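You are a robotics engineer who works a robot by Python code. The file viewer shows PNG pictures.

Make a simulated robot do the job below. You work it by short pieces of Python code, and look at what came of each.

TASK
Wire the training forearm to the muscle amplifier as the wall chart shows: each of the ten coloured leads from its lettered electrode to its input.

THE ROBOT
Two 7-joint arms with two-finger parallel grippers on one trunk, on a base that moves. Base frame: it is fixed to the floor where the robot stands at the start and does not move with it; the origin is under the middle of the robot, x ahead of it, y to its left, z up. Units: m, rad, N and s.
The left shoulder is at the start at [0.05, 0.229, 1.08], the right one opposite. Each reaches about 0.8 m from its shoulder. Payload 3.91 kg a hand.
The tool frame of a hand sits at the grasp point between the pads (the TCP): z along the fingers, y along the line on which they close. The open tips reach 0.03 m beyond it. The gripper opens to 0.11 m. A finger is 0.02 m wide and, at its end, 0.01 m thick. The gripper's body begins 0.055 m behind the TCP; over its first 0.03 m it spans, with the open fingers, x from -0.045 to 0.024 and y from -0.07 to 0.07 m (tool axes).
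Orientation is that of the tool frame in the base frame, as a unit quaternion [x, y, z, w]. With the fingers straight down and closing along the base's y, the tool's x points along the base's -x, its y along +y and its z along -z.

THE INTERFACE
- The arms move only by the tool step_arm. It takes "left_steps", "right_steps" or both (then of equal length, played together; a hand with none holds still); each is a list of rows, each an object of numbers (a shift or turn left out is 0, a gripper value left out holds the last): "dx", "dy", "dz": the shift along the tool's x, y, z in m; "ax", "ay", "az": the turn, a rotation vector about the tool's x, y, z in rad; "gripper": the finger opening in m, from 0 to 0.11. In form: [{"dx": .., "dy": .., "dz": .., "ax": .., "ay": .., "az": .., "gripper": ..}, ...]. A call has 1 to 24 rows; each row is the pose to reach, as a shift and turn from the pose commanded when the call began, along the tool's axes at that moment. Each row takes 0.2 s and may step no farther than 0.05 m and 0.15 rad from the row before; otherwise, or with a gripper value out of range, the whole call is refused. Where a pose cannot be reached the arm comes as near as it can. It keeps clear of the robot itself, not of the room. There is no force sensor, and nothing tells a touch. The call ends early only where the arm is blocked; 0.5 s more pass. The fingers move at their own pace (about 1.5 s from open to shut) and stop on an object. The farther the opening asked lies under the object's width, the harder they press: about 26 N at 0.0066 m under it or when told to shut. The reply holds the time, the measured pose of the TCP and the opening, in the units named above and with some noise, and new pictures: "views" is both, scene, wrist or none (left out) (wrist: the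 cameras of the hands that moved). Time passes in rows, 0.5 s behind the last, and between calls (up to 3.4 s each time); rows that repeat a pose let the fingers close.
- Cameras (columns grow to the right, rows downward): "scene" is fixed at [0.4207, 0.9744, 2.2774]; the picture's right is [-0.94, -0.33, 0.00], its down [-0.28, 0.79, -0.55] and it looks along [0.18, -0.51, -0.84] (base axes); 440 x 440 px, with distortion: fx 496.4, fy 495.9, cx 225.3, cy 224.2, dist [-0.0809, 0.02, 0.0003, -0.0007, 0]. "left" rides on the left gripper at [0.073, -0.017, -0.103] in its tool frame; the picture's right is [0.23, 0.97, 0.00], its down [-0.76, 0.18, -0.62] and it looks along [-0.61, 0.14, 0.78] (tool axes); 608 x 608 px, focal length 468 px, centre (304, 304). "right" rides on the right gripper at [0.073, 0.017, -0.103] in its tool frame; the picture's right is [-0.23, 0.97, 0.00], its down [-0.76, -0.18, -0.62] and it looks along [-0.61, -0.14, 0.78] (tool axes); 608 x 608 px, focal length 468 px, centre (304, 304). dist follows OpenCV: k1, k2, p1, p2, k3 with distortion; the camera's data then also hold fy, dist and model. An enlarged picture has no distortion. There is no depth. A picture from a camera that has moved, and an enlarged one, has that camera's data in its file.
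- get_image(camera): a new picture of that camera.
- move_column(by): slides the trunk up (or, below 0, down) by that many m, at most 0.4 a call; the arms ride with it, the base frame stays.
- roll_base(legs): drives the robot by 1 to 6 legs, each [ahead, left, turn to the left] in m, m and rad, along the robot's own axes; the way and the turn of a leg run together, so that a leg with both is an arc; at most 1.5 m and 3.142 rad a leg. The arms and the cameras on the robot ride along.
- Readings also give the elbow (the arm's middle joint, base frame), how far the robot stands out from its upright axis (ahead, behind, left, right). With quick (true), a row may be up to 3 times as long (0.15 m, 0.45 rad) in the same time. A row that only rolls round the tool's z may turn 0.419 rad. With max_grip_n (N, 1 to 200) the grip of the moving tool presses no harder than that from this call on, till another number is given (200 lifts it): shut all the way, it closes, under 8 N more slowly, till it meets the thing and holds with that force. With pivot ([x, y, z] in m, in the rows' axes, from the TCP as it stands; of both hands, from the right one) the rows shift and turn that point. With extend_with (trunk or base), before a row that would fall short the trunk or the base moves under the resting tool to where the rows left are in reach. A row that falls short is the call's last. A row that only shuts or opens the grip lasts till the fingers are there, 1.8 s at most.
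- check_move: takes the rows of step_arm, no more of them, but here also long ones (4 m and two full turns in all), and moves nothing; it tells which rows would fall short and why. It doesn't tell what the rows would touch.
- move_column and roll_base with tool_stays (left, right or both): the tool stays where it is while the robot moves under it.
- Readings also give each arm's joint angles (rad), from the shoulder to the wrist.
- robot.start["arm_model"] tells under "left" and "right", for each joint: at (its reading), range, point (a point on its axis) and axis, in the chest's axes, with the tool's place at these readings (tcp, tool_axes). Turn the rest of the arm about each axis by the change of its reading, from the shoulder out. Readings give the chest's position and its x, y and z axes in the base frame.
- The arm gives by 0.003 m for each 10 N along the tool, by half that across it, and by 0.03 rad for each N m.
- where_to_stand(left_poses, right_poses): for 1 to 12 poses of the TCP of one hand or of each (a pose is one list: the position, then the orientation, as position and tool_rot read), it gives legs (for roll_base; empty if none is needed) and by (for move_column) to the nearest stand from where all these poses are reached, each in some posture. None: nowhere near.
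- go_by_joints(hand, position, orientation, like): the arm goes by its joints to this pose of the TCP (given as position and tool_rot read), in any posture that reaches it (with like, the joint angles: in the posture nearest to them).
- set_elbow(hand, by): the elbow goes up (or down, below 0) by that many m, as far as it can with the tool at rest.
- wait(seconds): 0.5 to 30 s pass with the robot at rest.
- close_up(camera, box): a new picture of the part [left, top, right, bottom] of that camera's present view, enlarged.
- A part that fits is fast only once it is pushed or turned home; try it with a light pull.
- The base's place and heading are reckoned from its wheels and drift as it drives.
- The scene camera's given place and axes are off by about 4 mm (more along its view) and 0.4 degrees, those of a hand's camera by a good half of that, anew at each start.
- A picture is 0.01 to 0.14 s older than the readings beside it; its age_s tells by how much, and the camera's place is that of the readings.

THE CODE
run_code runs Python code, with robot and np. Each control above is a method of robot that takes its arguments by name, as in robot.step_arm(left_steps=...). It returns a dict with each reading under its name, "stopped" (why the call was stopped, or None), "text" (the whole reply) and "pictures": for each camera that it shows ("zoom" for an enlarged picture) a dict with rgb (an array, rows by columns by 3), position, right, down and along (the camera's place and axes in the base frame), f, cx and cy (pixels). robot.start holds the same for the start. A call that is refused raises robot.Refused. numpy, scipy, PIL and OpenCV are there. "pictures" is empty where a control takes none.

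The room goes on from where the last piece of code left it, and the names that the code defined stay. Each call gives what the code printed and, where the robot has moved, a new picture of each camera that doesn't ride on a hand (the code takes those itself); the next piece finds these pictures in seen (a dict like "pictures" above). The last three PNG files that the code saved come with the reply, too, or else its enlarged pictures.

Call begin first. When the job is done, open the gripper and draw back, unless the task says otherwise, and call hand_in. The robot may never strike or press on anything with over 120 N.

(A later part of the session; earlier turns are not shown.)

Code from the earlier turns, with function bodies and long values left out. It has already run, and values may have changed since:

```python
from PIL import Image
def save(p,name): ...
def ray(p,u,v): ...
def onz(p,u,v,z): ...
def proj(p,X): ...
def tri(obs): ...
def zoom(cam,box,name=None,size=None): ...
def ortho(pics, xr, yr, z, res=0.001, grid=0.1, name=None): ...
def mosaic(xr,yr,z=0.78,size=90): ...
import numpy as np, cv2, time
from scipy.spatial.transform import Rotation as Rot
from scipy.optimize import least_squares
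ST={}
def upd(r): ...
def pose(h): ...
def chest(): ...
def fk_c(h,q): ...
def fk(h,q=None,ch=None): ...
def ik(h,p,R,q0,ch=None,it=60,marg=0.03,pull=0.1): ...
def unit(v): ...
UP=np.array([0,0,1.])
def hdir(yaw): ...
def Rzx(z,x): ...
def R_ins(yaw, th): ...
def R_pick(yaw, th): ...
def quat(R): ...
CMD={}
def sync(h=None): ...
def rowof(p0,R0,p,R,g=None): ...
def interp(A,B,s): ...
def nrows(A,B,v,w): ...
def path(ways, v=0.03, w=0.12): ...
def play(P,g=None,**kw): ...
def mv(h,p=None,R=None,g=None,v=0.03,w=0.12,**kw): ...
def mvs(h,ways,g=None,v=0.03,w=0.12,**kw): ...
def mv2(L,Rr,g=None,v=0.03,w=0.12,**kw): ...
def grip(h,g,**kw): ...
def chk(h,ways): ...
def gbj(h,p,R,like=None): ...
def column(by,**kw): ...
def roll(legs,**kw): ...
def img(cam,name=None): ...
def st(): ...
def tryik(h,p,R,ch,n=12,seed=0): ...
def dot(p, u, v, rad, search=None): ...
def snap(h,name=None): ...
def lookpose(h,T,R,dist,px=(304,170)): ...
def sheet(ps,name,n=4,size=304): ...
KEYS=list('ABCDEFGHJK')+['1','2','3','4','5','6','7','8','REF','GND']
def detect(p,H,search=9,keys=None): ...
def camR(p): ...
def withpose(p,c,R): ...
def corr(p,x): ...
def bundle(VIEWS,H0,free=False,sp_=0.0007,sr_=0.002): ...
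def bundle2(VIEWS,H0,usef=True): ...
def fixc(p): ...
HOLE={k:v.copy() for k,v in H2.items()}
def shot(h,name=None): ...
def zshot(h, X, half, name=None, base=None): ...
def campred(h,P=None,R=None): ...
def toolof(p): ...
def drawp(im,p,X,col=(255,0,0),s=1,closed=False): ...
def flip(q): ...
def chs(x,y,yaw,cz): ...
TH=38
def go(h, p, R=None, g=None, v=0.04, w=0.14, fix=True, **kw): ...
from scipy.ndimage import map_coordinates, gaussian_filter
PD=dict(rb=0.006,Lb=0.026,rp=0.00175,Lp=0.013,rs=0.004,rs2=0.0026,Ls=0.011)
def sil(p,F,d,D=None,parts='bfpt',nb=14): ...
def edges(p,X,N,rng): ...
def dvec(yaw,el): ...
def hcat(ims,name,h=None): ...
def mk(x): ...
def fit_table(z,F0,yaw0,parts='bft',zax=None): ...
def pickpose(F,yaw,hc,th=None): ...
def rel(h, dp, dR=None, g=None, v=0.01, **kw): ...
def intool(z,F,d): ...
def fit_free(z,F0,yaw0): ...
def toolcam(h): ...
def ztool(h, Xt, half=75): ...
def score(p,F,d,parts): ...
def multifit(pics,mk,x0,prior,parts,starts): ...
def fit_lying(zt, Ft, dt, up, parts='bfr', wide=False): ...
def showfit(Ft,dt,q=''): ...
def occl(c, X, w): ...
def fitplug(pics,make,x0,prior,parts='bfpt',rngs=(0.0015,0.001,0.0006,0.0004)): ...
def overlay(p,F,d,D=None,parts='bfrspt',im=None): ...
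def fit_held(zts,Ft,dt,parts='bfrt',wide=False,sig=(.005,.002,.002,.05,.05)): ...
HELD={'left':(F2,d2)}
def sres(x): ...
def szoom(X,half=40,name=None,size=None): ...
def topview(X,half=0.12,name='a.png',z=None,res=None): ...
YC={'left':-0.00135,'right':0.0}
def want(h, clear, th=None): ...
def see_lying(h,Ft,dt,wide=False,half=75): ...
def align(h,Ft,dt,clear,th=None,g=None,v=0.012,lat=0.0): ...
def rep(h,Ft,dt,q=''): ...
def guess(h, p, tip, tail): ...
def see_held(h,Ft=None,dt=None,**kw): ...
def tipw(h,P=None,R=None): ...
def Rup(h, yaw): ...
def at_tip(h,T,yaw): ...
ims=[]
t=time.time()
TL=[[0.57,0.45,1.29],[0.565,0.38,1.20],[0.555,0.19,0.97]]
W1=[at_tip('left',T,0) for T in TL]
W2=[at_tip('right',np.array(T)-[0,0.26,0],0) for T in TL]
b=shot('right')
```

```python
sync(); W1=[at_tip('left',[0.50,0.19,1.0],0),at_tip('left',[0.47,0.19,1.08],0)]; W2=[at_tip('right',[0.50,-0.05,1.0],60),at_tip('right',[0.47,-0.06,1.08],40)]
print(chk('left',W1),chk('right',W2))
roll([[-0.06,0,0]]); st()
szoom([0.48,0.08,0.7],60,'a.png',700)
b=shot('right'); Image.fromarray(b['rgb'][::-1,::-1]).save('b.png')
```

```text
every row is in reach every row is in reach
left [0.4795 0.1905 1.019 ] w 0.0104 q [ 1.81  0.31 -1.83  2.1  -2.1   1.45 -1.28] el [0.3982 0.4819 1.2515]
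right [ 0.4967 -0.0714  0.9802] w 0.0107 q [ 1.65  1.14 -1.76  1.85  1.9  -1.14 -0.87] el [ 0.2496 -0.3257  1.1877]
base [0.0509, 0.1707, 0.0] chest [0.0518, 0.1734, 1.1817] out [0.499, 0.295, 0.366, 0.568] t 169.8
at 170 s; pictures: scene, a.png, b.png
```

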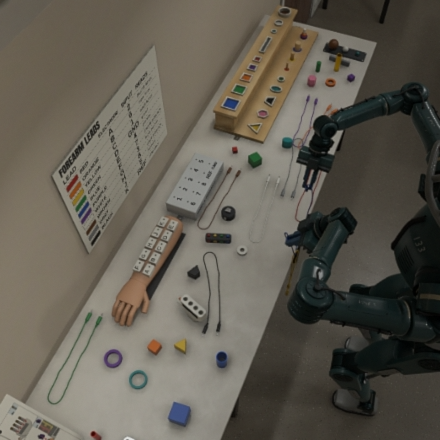

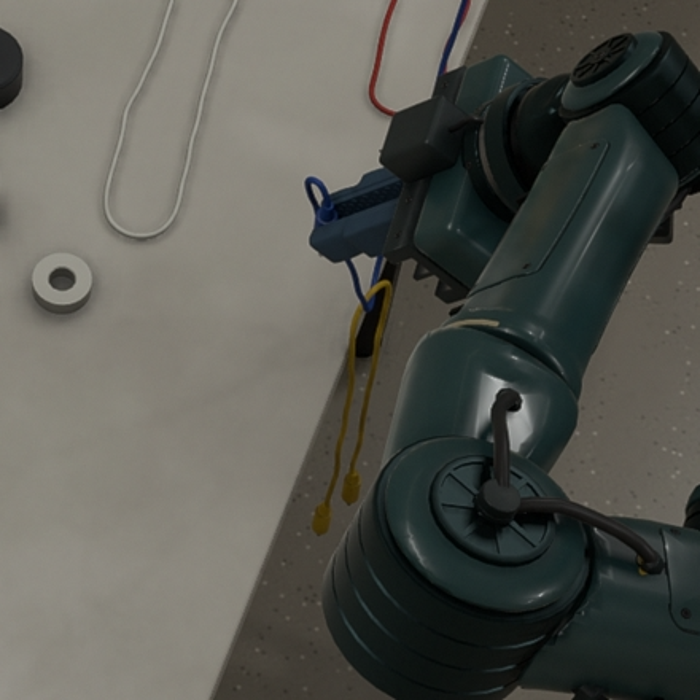

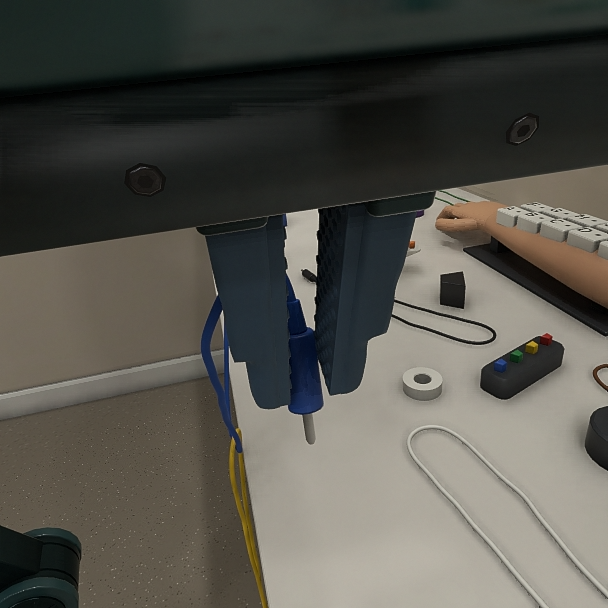

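```python
sync(); W1=[at_tip('left',[0.47,0.19,1.0],0),at_tip('left',[0.47,0.19,1.1],0),at_tip('left',[0.48,0.25,1.33],0),at_tip('left',[0.55,0.3,1.35],0)]; W2=[at_tip('right',[0.47,-0.06,1.0],60),at_tip('right',[0.47,-0.07,1.1],20),at_tip('right',[0.48,-0.01,1.33],0),at_tip('right',[0.55,0.04,1.35],0)]
print(chk('left',W1),chk('right',W2))
mv2(W1,W2,v=0.012,w=0.08); st()
roll([[0.07,0.17,0]]); upd(robot.wait(seconds=10)); st()
p=szoom([0.6,0.33,0.9],55,'a.png',880)
```

```text
every row is in reach every row is in reach
left [0.534  0.3003 1.398 ] w 0.0103 q [ 2.37  0.47 -1.47  1.38 -1.47  1.76 -2.22] el [0.3036 0.5242 1.3879]
right [0.5305 0.041  1.3977] w 0.0107 q [ 2.36  0.5  -1.45  1.42  1.65 -1.76  0.94] el [ 0.2992 -0.185   1.3828]
base [0.0506, 0.1707, 0.0] chest [0.053, 0.1729, 1.1823] out [0.507, 0.295, 0.417, 0.425] t 182.1
left [0.6024 0.4686 1.3981] w 0.0104 q [ 2.37  0.47 -1.47  1.38 -1.47  1.76 -2.22] el [0.3686 0.6942 1.3903]
right [0.5984 0.2088 1.3977] w 0.0107 q [ 2.36  0.5  -1.45  1.42  1.65 -1.76  0.94] el [ 0.3668 -0.0172  1.3833]
base [0.1231, 0.3436, 0.002] chest [0.1209, 0.3437, 1.1825] out [0.507, 0.295, 0.416, 0.425] t 194.6
at 195 s; pictures: scene, a.png
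```

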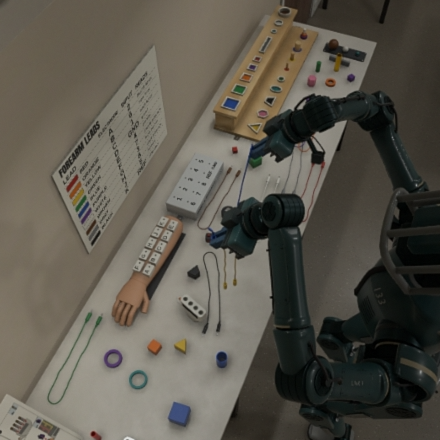

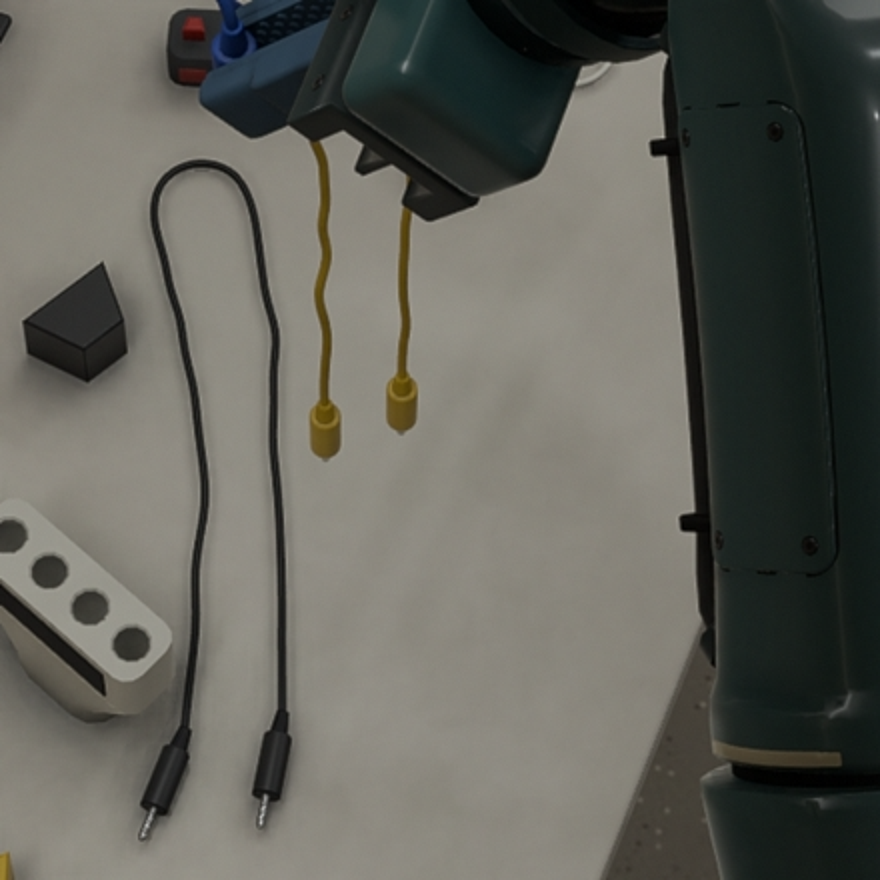

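```python
print(onz(p,325/2,460/2,0.84),onz(p,401/2,433/2,0.84))
def rel2(dL,dR=None,v=0.01):
    sync(); dR=dL if dR is None else dR
    mv2([(CMD['left'][0]+dL,None)],[(CMD['right'][0]+dR,None)],v=v)
ims=[]
for d in ([0,0,-0.05],[0,-0.02,-0.03],[0,-0.03,-0.03],[0,-0.04,-0.04]):
    rel2(np.array(d),v=0.006); ims.append(szoom([0.6,0.33,0.8],45)['rgb'])
hcat(ims,'a.png',400); st()
```

```text
[0.6506 0.335  0.84  ] [0.6258 0.3139 0.84  ]
left [0.602  0.3807 1.2481] w 0.0104 q [ 2.17  0.38 -1.57  1.71 -1.61  1.56 -1.81] el [0.4167 0.669  1.3521]
right [0.5996 0.1196 1.2472] w 0.0107 q [ 2.13  0.93 -1.52  1.94  1.5  -1.56  1.01] el [ 0.3403 -0.1229  1.2909]
base [0.1231, 0.3436, 0.002] chest [0.1209, 0.3437, 1.1827] out [0.507, 0.295, 0.378, 0.528] t 203.4
at 203 s; pictures: scene, a.png
```

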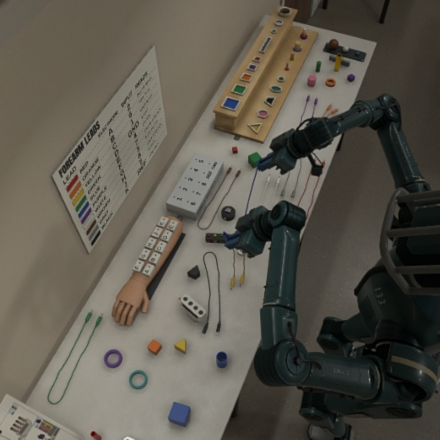

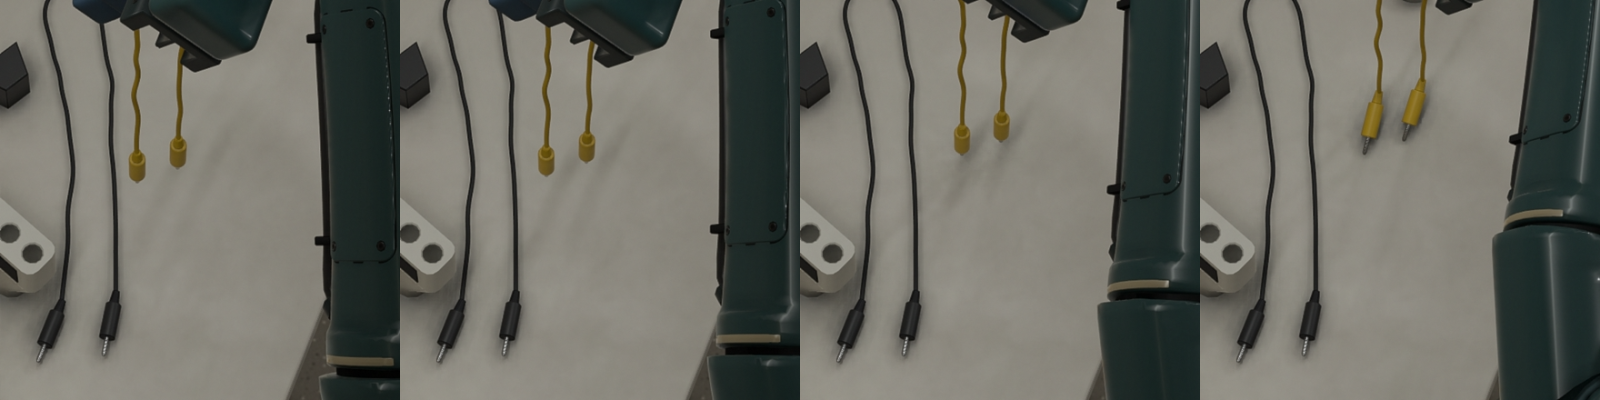

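```python
roll([[0,-0.17,0]],tool_stays='both'); st()
ims=[]
for d in ([-0.025,-0.08,-0.07],[-0.015,-0.08,-0.08],[-0.005,-0.07,-0.09]):
    rel2(np.array(d),v=0.008); ims.append(szoom([0.6,0.15,0.8],60)['rgb'])
hcat(ims,'a.png',440); st()
```

```text
left [0.6024 0.3805 1.2484] w 0.0104 q [ 2.16  0.88 -1.56  1.91 -1.61  1.55 -2.11] el [0.3481 0.6247 1.3034]
right [0.5988 0.1186 1.2472] w 0.0107 q [ 2.14  0.43 -1.53  1.78  1.49 -1.59  1.34] el [ 0.4147 -0.1675  1.3402]
base [0.1211, 0.1739, -0.001] chest [0.1219, 0.1726, 1.1834] out [0.507, 0.295, 0.515, 0.395] t 207.6
left [0.5582 0.1491 1.0078] w 0.0104 q [ 1.78  0.18 -1.83  1.96 -2.1   1.44 -1.26] el [0.4753 0.4371 1.2435]
right [ 0.5536 -0.1116  1.0077] w 0.0107 q [ 1.73  1.33 -1.85  2.35  0.9  -1.14  1.18] el [ 0.2624 -0.3524  1.1912]
base [0.1211, 0.1738, -0.001] chest [0.1228, 0.1734, 1.1842] out [0.463, 0.295, 0.326, 0.589] t 217.8
at 218 s; pictures: scene, a.png
```

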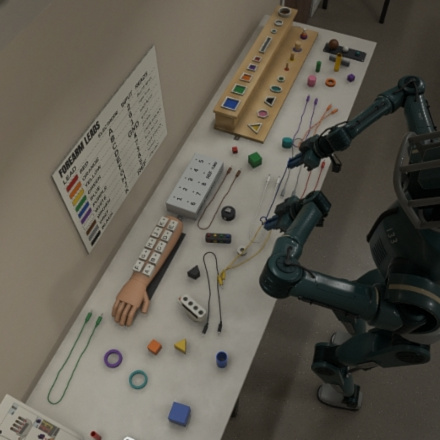

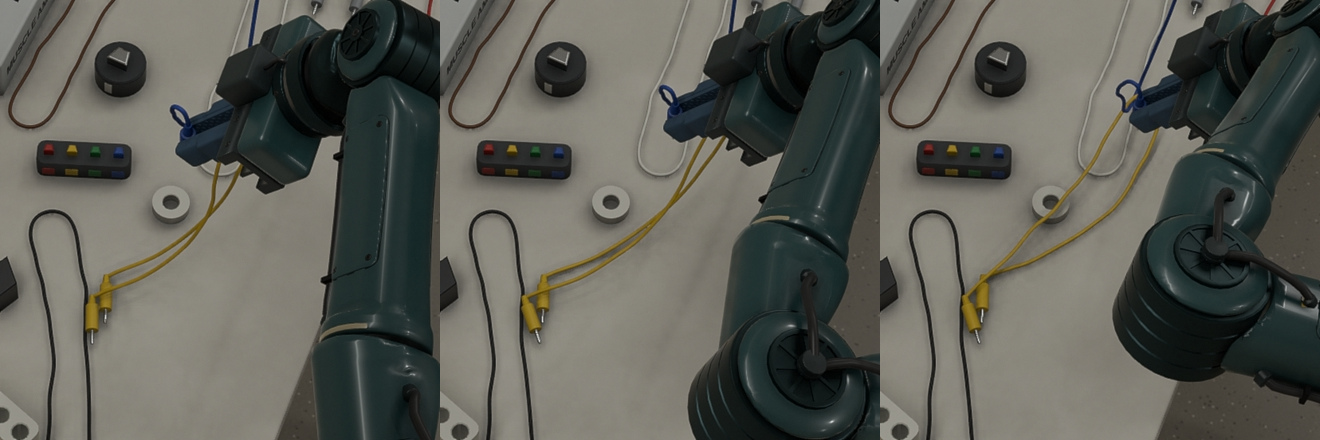

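```python
sync(); W1=[at_tip('left',[0.57,0.11,0.82],0),at_tip('left',[0.57,0.11,0.767],0)]; W2=[at_tip('right',[0.57,-0.09,1.08],0),at_tip('right',[0.57,-0.07,1.13],0)]
print(chk('left',W1),chk('right',W2))
mv2(W1,W2,v=0.01); i0=shot('left')['rgb'][::-1,::-1]
grip('left',0.03); go('left',pose('left')[0]+[0,0.02,0.06],v=0.01); go('left',[0.57,0.30,0.95],R_ins(-50,30),v=0.02); st()
i1=shot('left')['rgb'][::-1,::-1]; hcat([i0,i1],'a.png',500); szoom([0.6,0.08,0.8],45,'b.png',600)
```

```text
every row is in reach every row is in reach
left [0.5678 0.3018 0.9498] w 0.0306 q [ 1.92  0.8  -2.24  2.08 -1.82  0.61 -2.64] el [0.3873 0.6166 1.2481]
right [ 0.5518 -0.0693  1.1782] w 0.0107 q [ 2.09  1.13 -1.6   2.25  1.43 -1.49  1.12] el [ 0.3007 -0.3274  1.2583]
base [0.1211, 0.1738, -0.001] chest [0.1209, 0.1733, 1.1838] out [0.485, 0.295, 0.512, 0.561] t 227.8
at 228 s; pictures: scene, a.png, b.png
```

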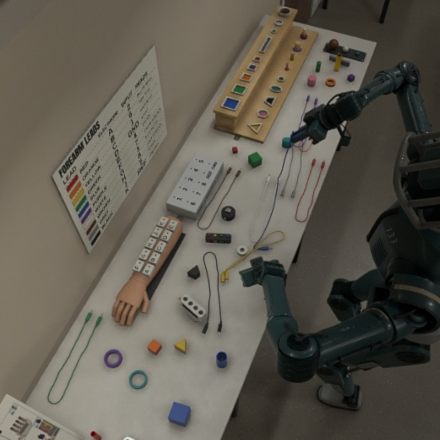

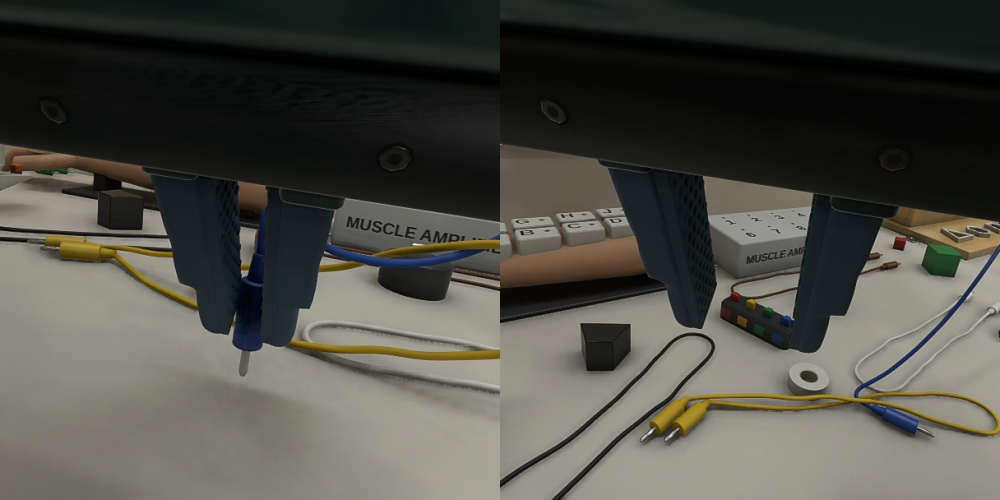

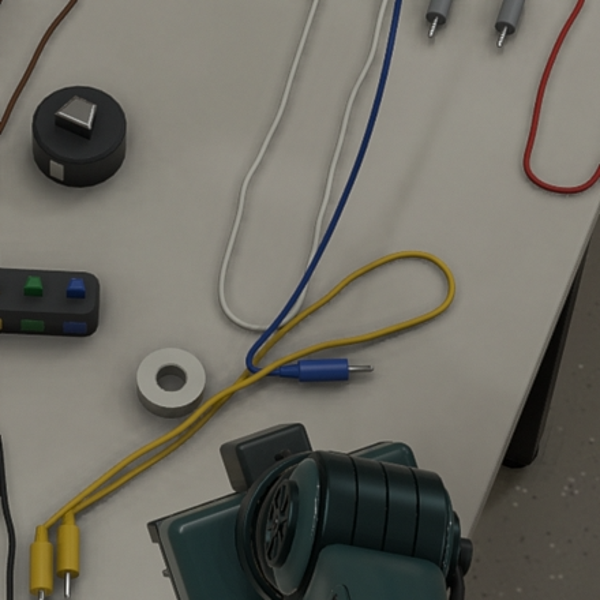

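```python
go('left',[0.57,0.36,0.98],v=0.03)
ims=[]
for T in ([0.60,0.06,1.28],[0.60,0.09,1.36],[0.60,0.10,1.44]):
    go('right',*at_tip('right',T,10),v=0.008); ims.append(szoom([0.6,0.1,0.8],40)['rgb'])
hcat(ims,'a.png'); st(); Image.fromarray(shot('left')['rgb'][::-1,::-1]).save('b.png')
```

```text
left [0.5683 0.357  0.9801] w 0.0306 q [ 1.98  1.02 -2.19  2.09 -1.61  0.72 -2.96] el [0.3397 0.6589 1.2443]
right [0.5817 0.0979 1.4884] w 0.0107 q [ 2.47  0.23 -1.37  0.98  1.72 -1.83  0.67] el [ 0.3607 -0.1072  1.4247]
base [0.1211, 0.1739, -0.001] chest [0.1208, 0.1732, 1.1835] out [0.488, 0.295, 0.556, 0.349] t 240.3
at 241 s; pictures: scene, a.png, b.png
```

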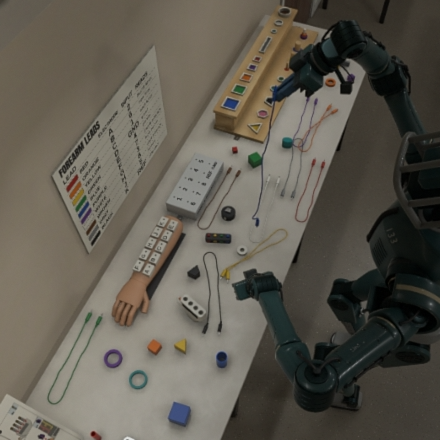

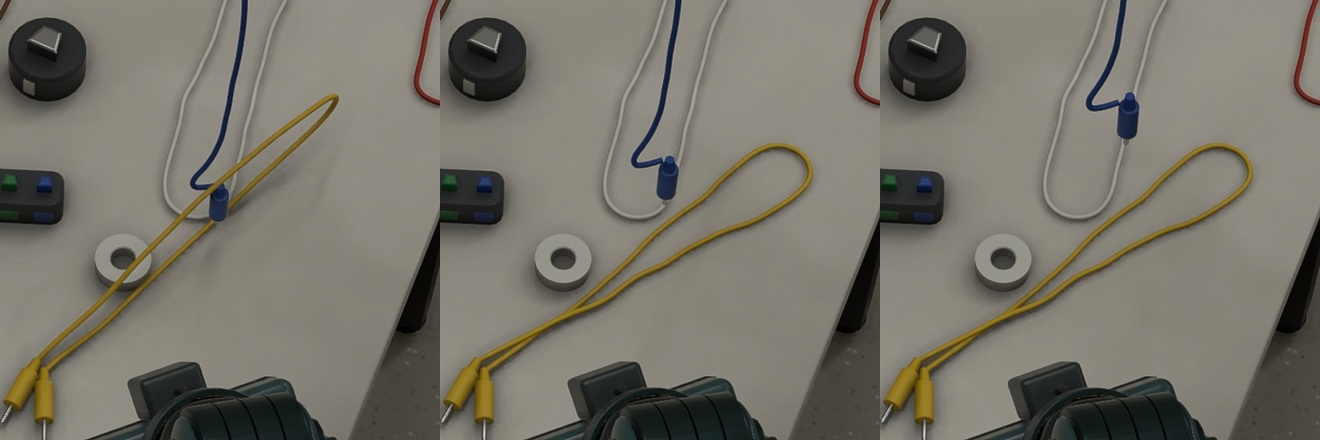

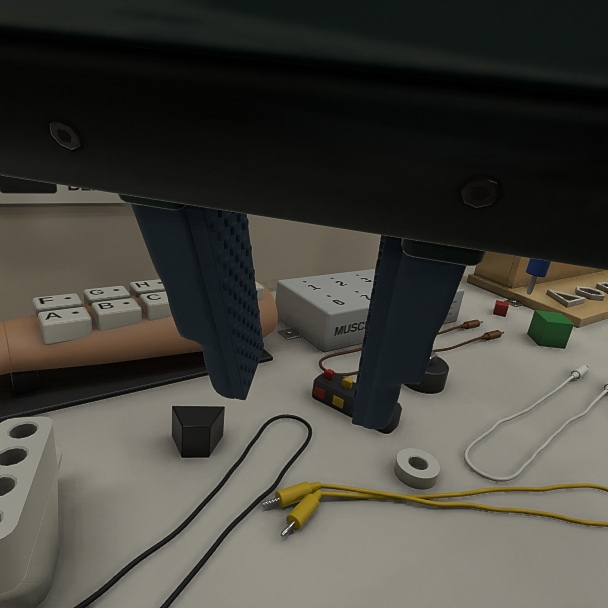

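```python
go('left',[0.53,0.22,1.0],R_ins(-35,38),g=0.06); upd(robot.wait(seconds=6))
a=shot('left'); s=szoom([0.6,0.1,0.9],25)
hcat([a['rgb'],s['rgb']],'a.png',608)
```

```text
at 252 s; pictures: scene, a.png
```

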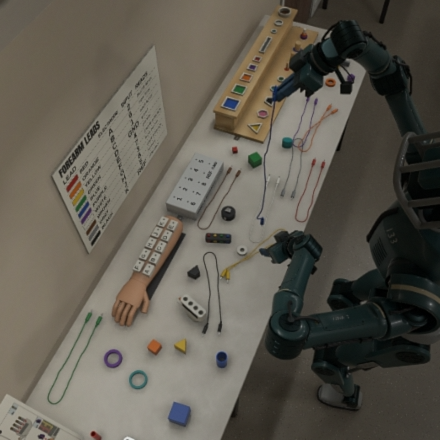

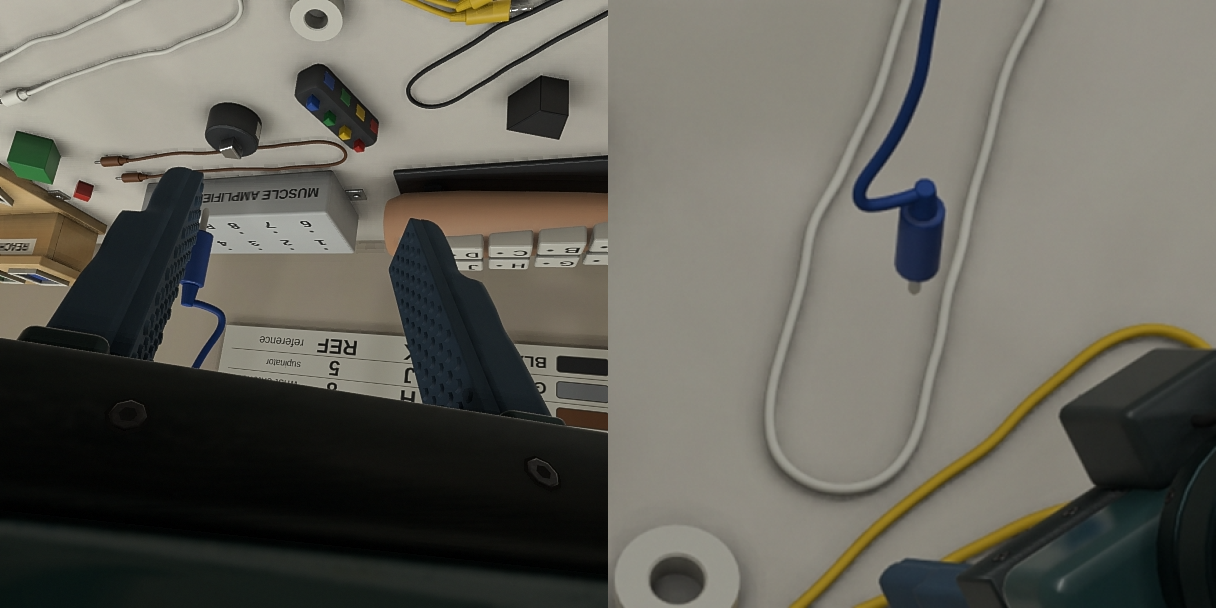

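```python
k=440/608; T,e=tri([(a,205.5,209),(s,306*k,293*k)]); print(T,e)
def want_air(h,th=None,deep=0.001):
    Fd,d,up=want(h,-deep,th); return Fd,d,up
def see_hang(h,Ft,wide=True,half=75):
    R=pose(h)[1]; dt=R.T@(-UP); z,zt=ztool(h,Ft-0.010*dt,half); zt['occ']=ST[h+'_width']
    lat=unit(np.array([0,1.,0])-dt*dt[1]); n=np.cross(dt,lat)
    mk=lambda x:(Ft+x[0]*dt+x[1]*lat+x[2]*n,unit(dt+x[3]*lat+x[4]*n),PD)
    S=[(0,0),(.002,0),(-.002,0),(0,.002),(0,-.002)]+([(a,b) for a in(-.002,0,.002) for b in(-.006,-.004,-.002,0,.002,.004,.006)] if wide else [])
    x,q=multifit([zt],mk,np.zeros(5),lambda x:x/[.01,.01,.008,.05,.02],'bfr',[np.array([a,b,0,0,0]) for a,b in S]); return mk(x)[0],mk(x)[1],q,zt
Fw=T+UP*PD['Lp']; R=R_ins(-30,TH); Fd,dd,up=want_air('left')
go('left',Fw-R@Fd-0.035*hdir(-30),R,g=0.05,v=0.02); upd(robot.wait(seconds=2))
P,R=pose('left'); Ft=R.T@(Fw-P); ims=[]
for i in range(3):
    Ft,dt,q,zt=see_hang('left',Ft); showfit(Ft,dt,q); ims.append(overlay(zt,Ft,dt)); upd(robot.wait(seconds=0.5))
hcat(ims,'a.png',450)
```

```text
[0.5972 0.1285 0.9394] [0.0028, 0.0028]
F [-18.97  -4.88  54.94] theta 37.43 side 0.22 tip [-10.88  -4.83  65.5 ] {'inl': 1.0, 'med': 0.036, 'n': 40}
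F [-18.97  -4.85  54.92] theta 37.47 side 0.21 tip [-10.88  -4.8   65.48] {'inl': 1.0, 'med': 0.031, 'n': 40}
F [-18.98  -4.84  54.92] theta 37.46 side 0.21 tip [-10.89  -4.79  65.48] {'inl': 1.0, 'med': 0.032, 'n': 40}
at 256 s; pictures: scene, a.png
```

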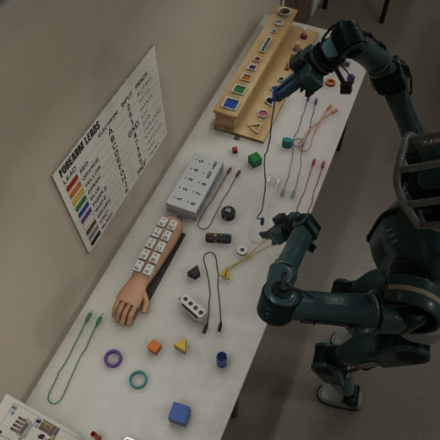

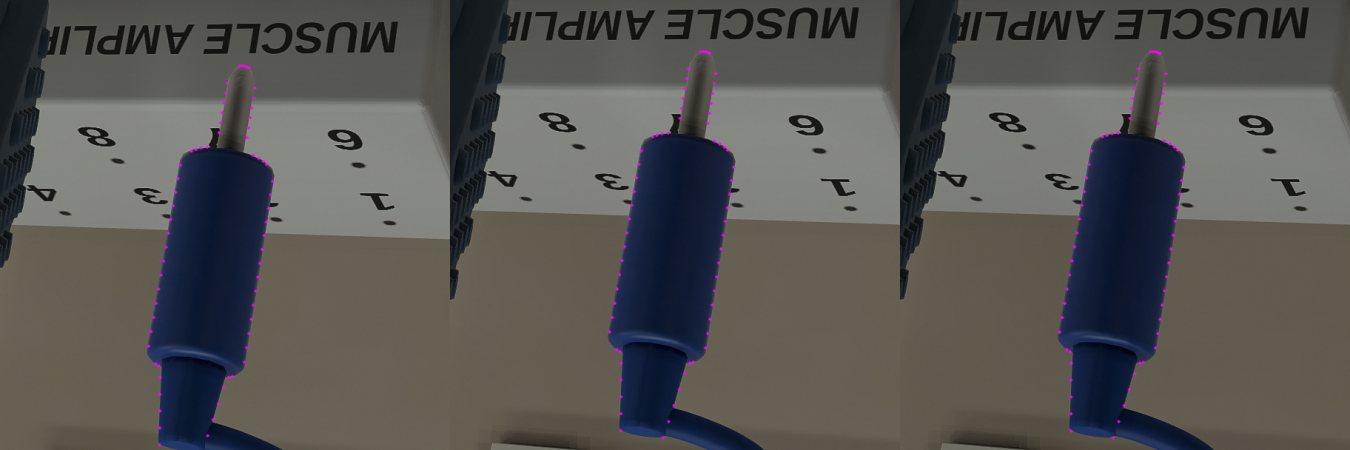

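```python
def align_air(h,Ft,dt,th=None,deep=0.001,v=0.008,g=None):
    P,R=pose(h); Fd,dd,up=want_air(h,th,deep); r=rel(h,R@(Ft-Fd),v=v,g=g); return Fd,dd
Ft,dt=align_air('left',Ft,dt,g=0.034); Ft,dt,q,zt=see_hang('left',Ft); showfit(Ft,dt,q); print((Ft-want_air('left')[0])*1000); i1=overlay(zt,Ft,dt)
if np.linalg.norm(Ft-want_air('left')[0])>0.0008:
    Ft,dt=align_air('left',Ft,dt); Ft,dt,q,zt=see_hang('left',Ft); showfit(Ft,dt,q)
print(grip('left',0.0)); Ft[1]=YC['left']; dt[1]=0; dt=unit(dt)
F2,d2,q,zt=see_held('left',Ft,dt); hcat([i1,overlay(zt,Ft,dt),overlay(zt,F2,d2)],'a.png',450); HELD['left']=(Ft,dt)
```

```text
F [ 8.19 -1.9  38.23] theta 36.09 side 0.47 tip [16.03 -1.79 48.98] {'inl': 0.97, 'med': 0.04, 'n': 40}
[ 0.17   -0.546   0.1079]
0.0105
F [ 6.67 -0.79 41.73] theta 38.18 side 0.38 tip [14.89 -0.7  52.18] {'inl': 0.9, 'med': 0.077, 'n': 21}
at 258 s; pictures: scene, a.png
```

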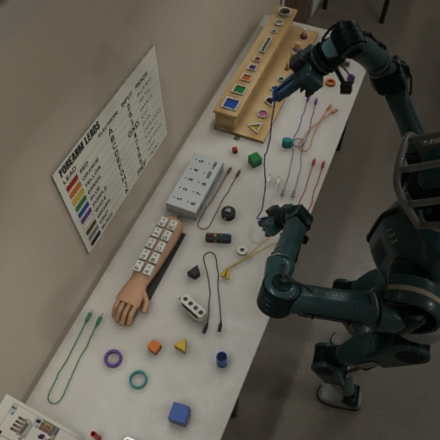

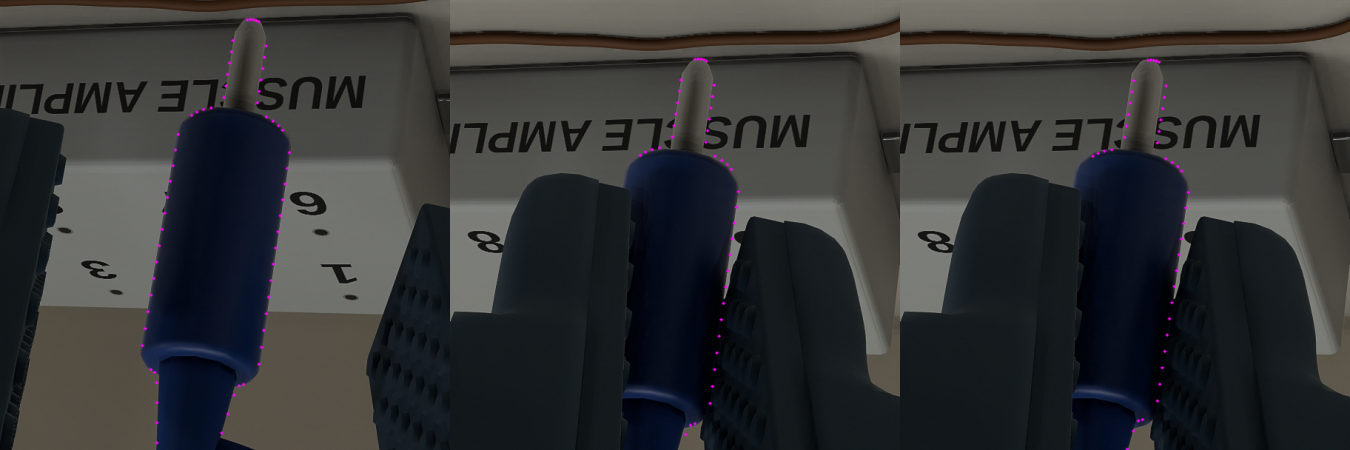

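```python
d38=np.array([np.sin(np.radians(38)),0,np.cos(np.radians(38))])
Fm=HELD['left'][0]-0.013*HELD['left'][1]; HELD['left']=(Fm+0.013*d38,d38)
sync(); mv2([at_tip('left',[0.60,0.24,1.06],-15),at_tip('left',[0.60,0.30,1.15],0)],[at_tip('right',[0.60,0.06,1.33],0),at_tip('right',[0.60,0.04,1.15],0)],v=0.015)
roll([[0.15,-0.125,0]]); st()
szoom([0.75,0.05,0.92],70,'a.png',700)
```

```text
left [0.7301 0.1735 1.1999] w 0.0105 q [ 2.22  0.7  -1.73  2.05 -1.66  1.43 -1.78] el [0.5196 0.4616 1.3345]
right [ 0.7288 -0.0882  1.2006] w 0.0107 q [ 2.13  0.72 -1.62  2.05  1.44 -1.5   1.34] el [ 0.5285 -0.3739  1.3142]
base [0.2685, 0.0482, -0.008] chest [0.2682, 0.0471, 1.1835] out [0.487, 0.295, 0.476, 0.478] t 265.5
at 266 s; pictures: scene, a.png
```

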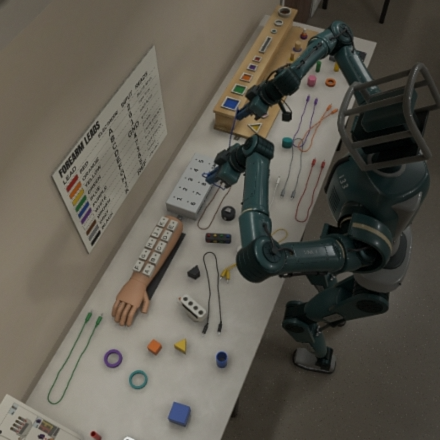

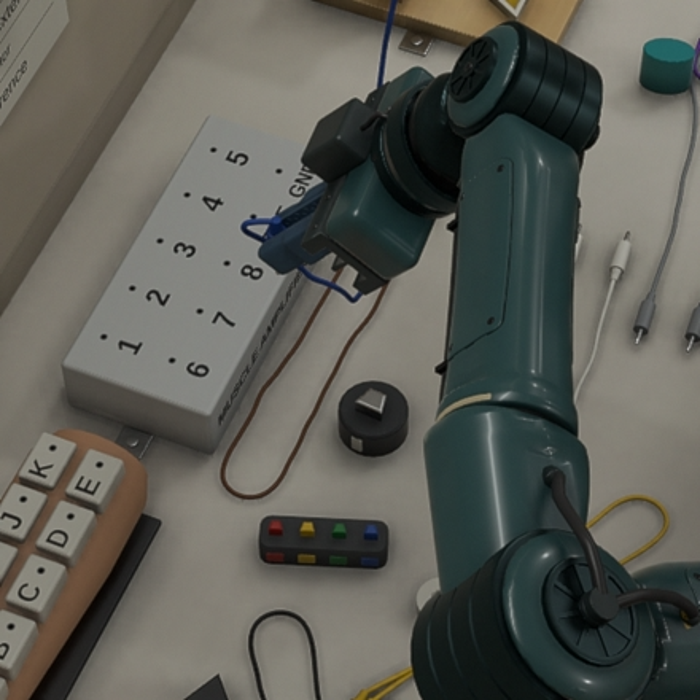

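```python
sync()
W1=[at_tip('left',T,0) for T in ([1.0,0.165,1.08],[1.0,0.165,0.95],[0.93,0.16,0.91])]; W2=[at_tip('right',T,0) for T in ([0.99,-0.10,1.08],[0.99,-0.10,0.93],[0.95,-0.105,0.88])]
print(chk('left',W1),chk('right',W2))
mv2(W1[:1],W2[:1],v=0.015); upd(robot.wait(seconds=2)); mv2(W1[1:],W2[1:],v=0.01); st()
a=shot('left'); b=shot('right'); hcat([a['rgb'][:400][::-1,::-1],b['rgb'][:400][::-1,::-1]],'a.png'); szoom([0.96,0.03,0.85],55,'b.png',660)
```

```text
every row is in reach every row is in reach
left [0.9125 0.162  0.9583] w 0.0105 q [ 1.67  0.4  -1.98  1.39 -2.08  0.92 -1.86] el [0.6094 0.3766 1.2056]
right [ 0.9306 -0.1031  0.9278] w 0.0107 q [ 1.52  0.44 -1.85  1.28  1.   -0.89  1.12] el [ 0.6042 -0.3001  1.1639]
base [0.2689, 0.0479, -0.008] chest [0.269, 0.0469, 1.1826] out [0.689, 0.295, 0.406, 0.416] t 278.0
at 278 s; pictures: scene, a.png, b.png
```

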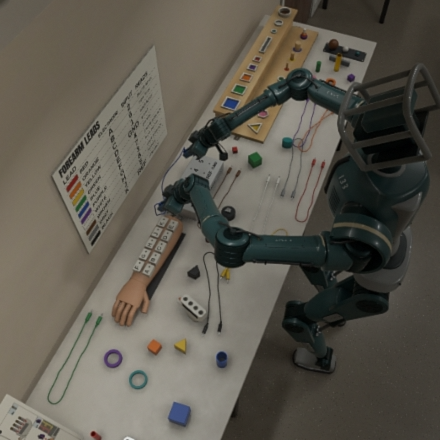

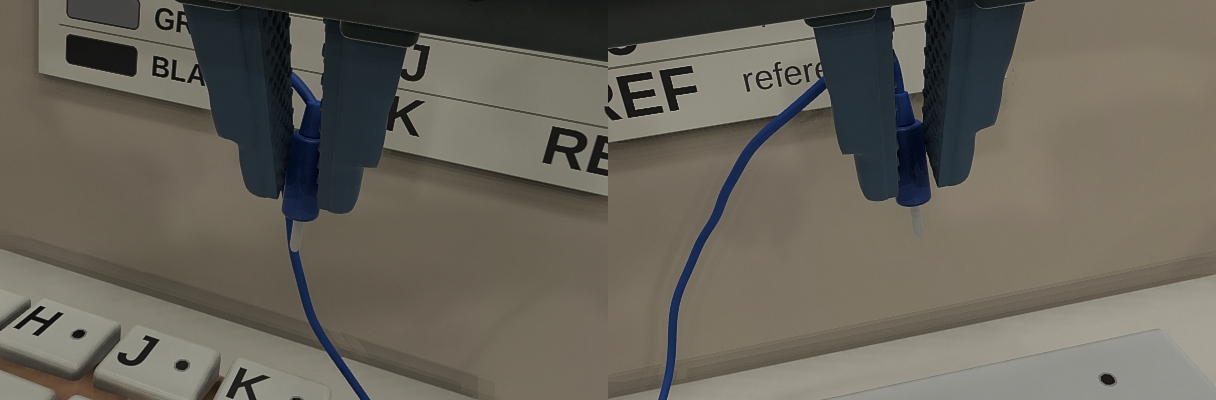

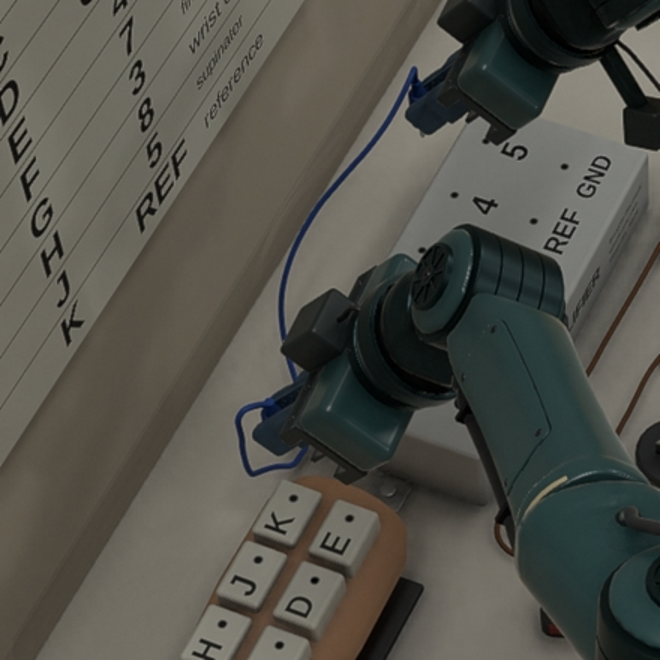

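```python
HREF={k:v.copy() for k,v in HOLE.items()}; DR=np.zeros(3); CEN=np.array([0.92,0.1,0])
def setdrift(dr):
    global DR
    DR=np.array(dr,float); Rz=Rot.from_rotvec([0,0,DR[2]]).as_matrix()
    for k in KEYS: HOLE[k]=Rz@(HREF[k]-CEN)+CEN+[DR[0],DR[1],0]
def drift_from(pics,search=14):
    for p in pics: p['det']=detect(p,HOLE,search)
    def res(x):
        setdrift(x); return np.r_[np.concatenate([(proj(p,HOLE[k])[0]-uv)/1.5 for p in pics for k,uv in p['det'].items()]),(x-x0)/[.02,.02,.01]]
    x0=DR.copy(); s=least_squares(res,x0,loss='cauchy',x_scale=.001); setdrift(s.x); print('drift',DR,'n',[len(p['det']) for p in pics],'rms px',np.sqrt(np.mean(s.fun[:-3]**2))*1.5)
def showholes(p,im=None):
    im=p['rgb'].copy() if im is None else im
    for k in KEYS:
        if np.dot(HOLE[k]-p['position'],p['along'])<0.03: continue
        u,v=proj(p,HOLE[k])[0]; cv2.circle(im,(int(u*16),int(v*16)),24,(0,255,0),-1,cv2.LINE_AA,4)
    for k,(u,v) in p.get('det',{}).items(): cv2.circle(im,(int(round(u)),int(round(v))),11,(255,0,0),1)
    return im
sync(); mv2([at_tip('left',HOLE['E']+[0,0,0.025],0)],[at_tip('right',HOLE['4']+[0,0,0.025],0)],v=0.01)
a=shot('left'); b=shot('right'); i0=[showholes(a)[:300],showholes(b)[:300]]
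drift_from([a,b],25); drift_from([a,b],6)
Image.fromarray(np.vstack([np.hstack(i0),np.hstack([showholes(a)[:300],showholes(b)[:300]])])).save('a.png')
```

```text
drift [-0.0039 -0.0053 -0.0061] n [6, 3] rms px 1.5175743781706272
drift [-0.004  -0.0053 -0.0064] n [7, 4] rms px 1.4959288139990838
at 279 s; pictures: scene, a.png
```

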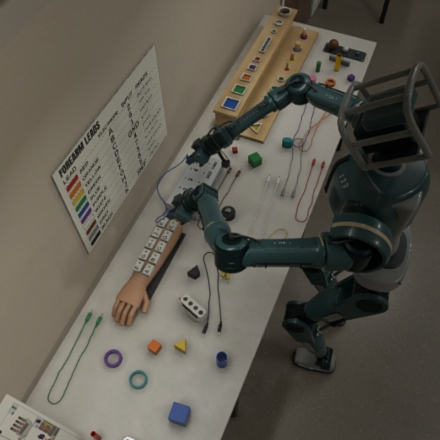

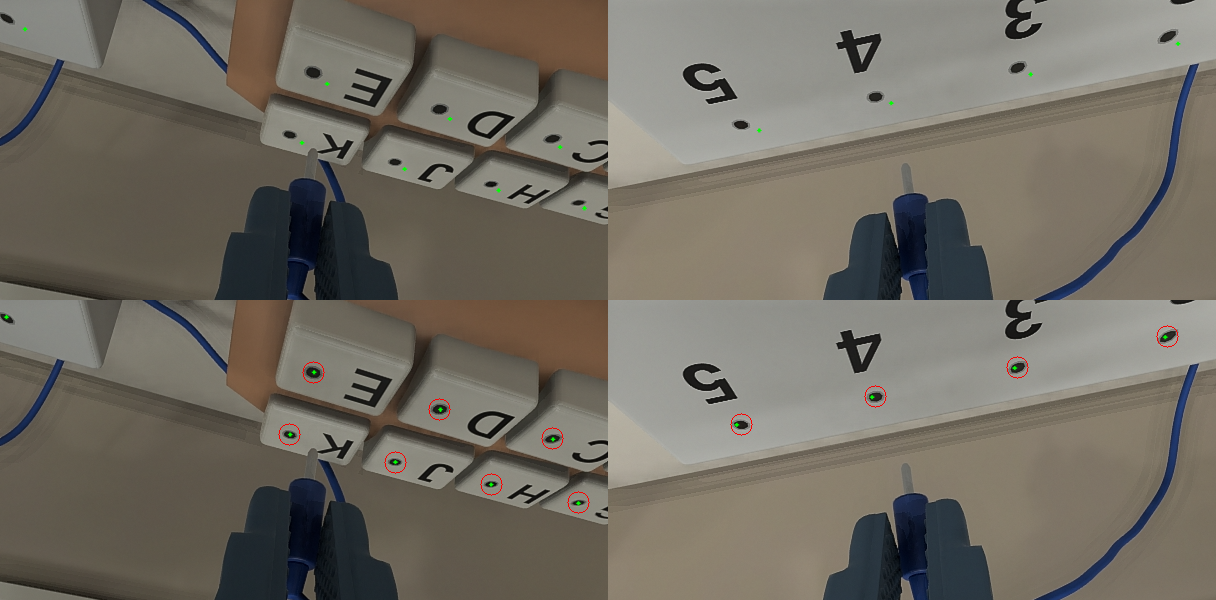

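```python
lib=r'''
RH=0.0021
def hole_obs(p,k,search=0.002,mask=None):
    """centre of socket k measured on a rectified patch; returns pixel, radius, share of rim found"""
    res=0.0001; n=int((search+0.0045)/res); g=np.arange(-n,n+1)*res; XX,YY=np.meshgrid(g,g,indexing='ij')
    if np.dot(HOLE[k]-p['position'],p['along'])<0.04: return None
    uv=proj(p,HOLE[k]+np.stack([XX.ravel(),YY.ravel(),0*XX.ravel()],1)).reshape(2*n+1,2*n+1,2).astype(np.float32)
    H,W=p['rgb'].shape[:2]; c=uv[n,n]
    if not(6<c[0]<W-7 and 6<c[1]<H-7): return None
    if '_g' not in p: p['_g']=p['rgb'].astype(np.float32).mean(2)
    w=cv2.remap(p['_g'],uv[...,0],uv[...,1],cv2.INTER_LINEAR,borderMode=cv2.BORDER_REPLICATE); w=cv2.GaussianBlur(w,(0,0),1.0)
    yy,xx=np.mgrid[-34:35,-34:35]; r=np.hypot(xx,yy); ker=((r>25)&(r<33))/((r>25)&(r<33)).sum()-(r<17)/(r<17).sum()
    resp=cv2.filter2D(w,-1,ker.astype(np.float32)); resp[np.hypot(XX,YY)>search]=-1e9
    c=np.array(np.unravel_index(resp.argmax(),resp.shape),float)
    if resp.max()<20: return None
    ang=np.linspace(0,2*np.pi,48,endpoint=False); U=np.stack([np.cos(ang),np.sin(ang)],1); rs=np.arange(10,34,0.5); rad=RH/res
    for it in range(2):
        P=c+rs[None,:,None]*U[:,None]; V=map_coordinates(w,[P[...,0],P[...,1]],order=1,mode='nearest')
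        dk=np.percentile(V[:,:8],30); bg=np.percentile(V[:,-8:],70); mid=dk+0.35*(bg-dk)
        good=(V[:,:4].mean(1)<dk+0.2*(bg-dk))&(V[:,-8:].mean(1)>bg-0.25*(bg-dk)); E=[]
        for i in np.where(good)[0]:
            j=np.argmax(V[i]>mid)
            if j>0: E.append(c+U[i]*(rs[j-1]+0.5*(mid-V[i,j-1])/(V[i,j]-V[i,j-1])))
        if len(E)<14: return None
        E=np.array(E); s=least_squares(lambda x:np.r_[(np.linalg.norm(E-x[:2],axis=1)-x[2])/0.7,(x[2]-RH/res)/1.5],np.r_[c,rad],loss='cauchy'); c=s.x[:2]; rad=s.x[2]
    share=np.sum(np.abs(np.linalg.norm(E-c,axis=1)-rad)<2.0)/48
    X=HOLE[k]+np.r_[(c-n)*res,0]; return proj(p,X)[0],rad*res,share
def pnp(pics,search=0.002,keys=None,sig=(0.001,0.001,0.0007,0.0015,0.0015,0.002),minshare=0.7):
    """pics: pictures of ONE camera at ONE pose; returns corrected copies and what was seen"""
    p0=pics[0]; c0=np.asarray(p0['position']); R0=camR(p0); x=np.zeros(6)
    def cams(x):
        c=c0+x[:3]; R=Rot.from_rotvec(x[3:]).as_matrix()@R0; return [withpose(p,c,R) for p in pics]
    for p in pics: p['_g']=p['rgb'].astype(np.float32).mean(2)
    for it in range(2):
        obs=[]
        for i,p in enumerate(cams(x)):
            for k in keys or KEYS:
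                o=hole_obs(p,k,search if it==0 else 0.001)
                if o and o[2]>=minshare and 0.0016<o[1]<0.0026: obs.append((i,k,o))
        if not obs: return cams(x),{}
        def res(x):
            C=cams(x); r=np.concatenate([(proj(C[i],HOLE[k])[0]-o[0])/C[i]['f']*np.linalg.norm(HOLE[k]-c0)/0.00008 for i,k,o in obs])
            return np.r_[np.sign(r)*np.sqrt(4*np.log1p(r*r/4)),x/np.array(sig)]
        s=least_squares(res,x,x_scale=0.001); x=s.x
    return cams(x),dict(seen=[(k if i==0 else k+'z') for i,k,o in obs],x=np.round(x*1000,2),rms=round(float(np.sqrt(np.mean(s.fun[:-6]**2)))*0.08,3),rad=round(np.median([o[1] for i,k,o in obs])*1000,2))
'''
open('/workdir/lib4.py','w').write(lib); exec(lib)
def look_ins(h,k,search=0.002,half=62):
    F,d=HELD[h]; full=shot(h); z,zt=ztool(h,F+0.012*d,half); zt['occ']=ST[h+'_width']
    (full,z),info=pnp([full,z],search); P,R=toolof(full); T=P+R@(F+d*PD['Lp'])
    return T-HOLE[k],R@d,z,zt,info
def servo(h,k,hgt,n=3,tol=0.00025,verbose=True):
    for i in range(n+1):
        e,dw,z,zt,info=look_ins(h,k)
        if verbose: print('tip-hole mm',np.round(e*1000,2),'lean',np.round(np.degrees(dw[:2]),2),info)
        if not info: raise RuntimeError('no holes seen')
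        if (np.linalg.norm(e[:2])<tol and abs(e[2]-hgt)<0.0006) or i==n: break
        rel(h,np.array([0,0,hgt])-e,v=0.008)
    return e,z,zt
e,z,zt=servo('right','4',0.004)
s=szoom(HOLE['4']+[0,0,0.01],20); (s,),info=pnp([s],0.008,sig=(.01,.01,.001,.002,.002,.01),minshare=0.5); print(info)
P,R=toolof(z); F,d=HELD['right']
hcat([showholes(z,overlay(zt,F,d)),showholes(withpose(dict(s,f=s['f']*2,cx=s['cx']*2+.5,cy=s['cy']*2+.5),s['position'],camR(s)),overlay(dict(s,f=s['f']*2,cx=s['cx']*2+.5,cy=s['cy']*2+.5,rgb=cv2.resize(s['rgb'],None,fx=2,fy=2,interpolation=cv2.INTER_CUBIC)),P+R@F,R@d,parts='ft'))],'a.png',700)
```

```text
tip-hole mm [ 3.93  5.63 25.55] lean [ 0.16 -0.15] {'seen': ['2', '3', '4', '5'], 'x': array([-0.79, -0.73,  0.37,  0.43, -0.08, -2.74]), 'rms': 0.028, 'rad': np.float64(2.24)}
tip-hole mm [ 0.59 -0.52  3.91] lean [ 0.17 -0.19] {'seen': ['2', '3', '4', '5', 'REF', 'GND', '4z'], 'x': array([-1.54,  1.49,  1.3 , -0.72, -1.06, -2.62]), 'rms': 0.04, 'rad': np.float64(2.24)}
tip-hole mm [0.19 0.46 3.98] lean [ 0.08 -0.22] {'seen': ['2', '3', '4', '5', 'GND', '4z'], 'x': array([-0.41,  0.27,  0.16,  0.72, -0.45, -1.1 ]), 'rms': 0.02, 'rad': np.float64(2.23)}
tip-hole mm [-0.79  0.53  3.73] lean [ 0.16 -0.14] {'seen': ['2', '3', '4', '5', 'GND', '4z'], 'x': array([-1.95,  0.65,  0.74,  1.04, -0.71, -2.22]), 'rms': 0.023, 'rad': np.float64(2.22)}
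{'seen': ['2', '3', '4', '8', 'REF'], 'x': array([ 0.78, -1.54, -0.14, -0.16, -0.66, -6.65]), 'rms': 0.037, 'rad': np.float64(2.19)}
at 281 s; pictures: scene, a.png
```

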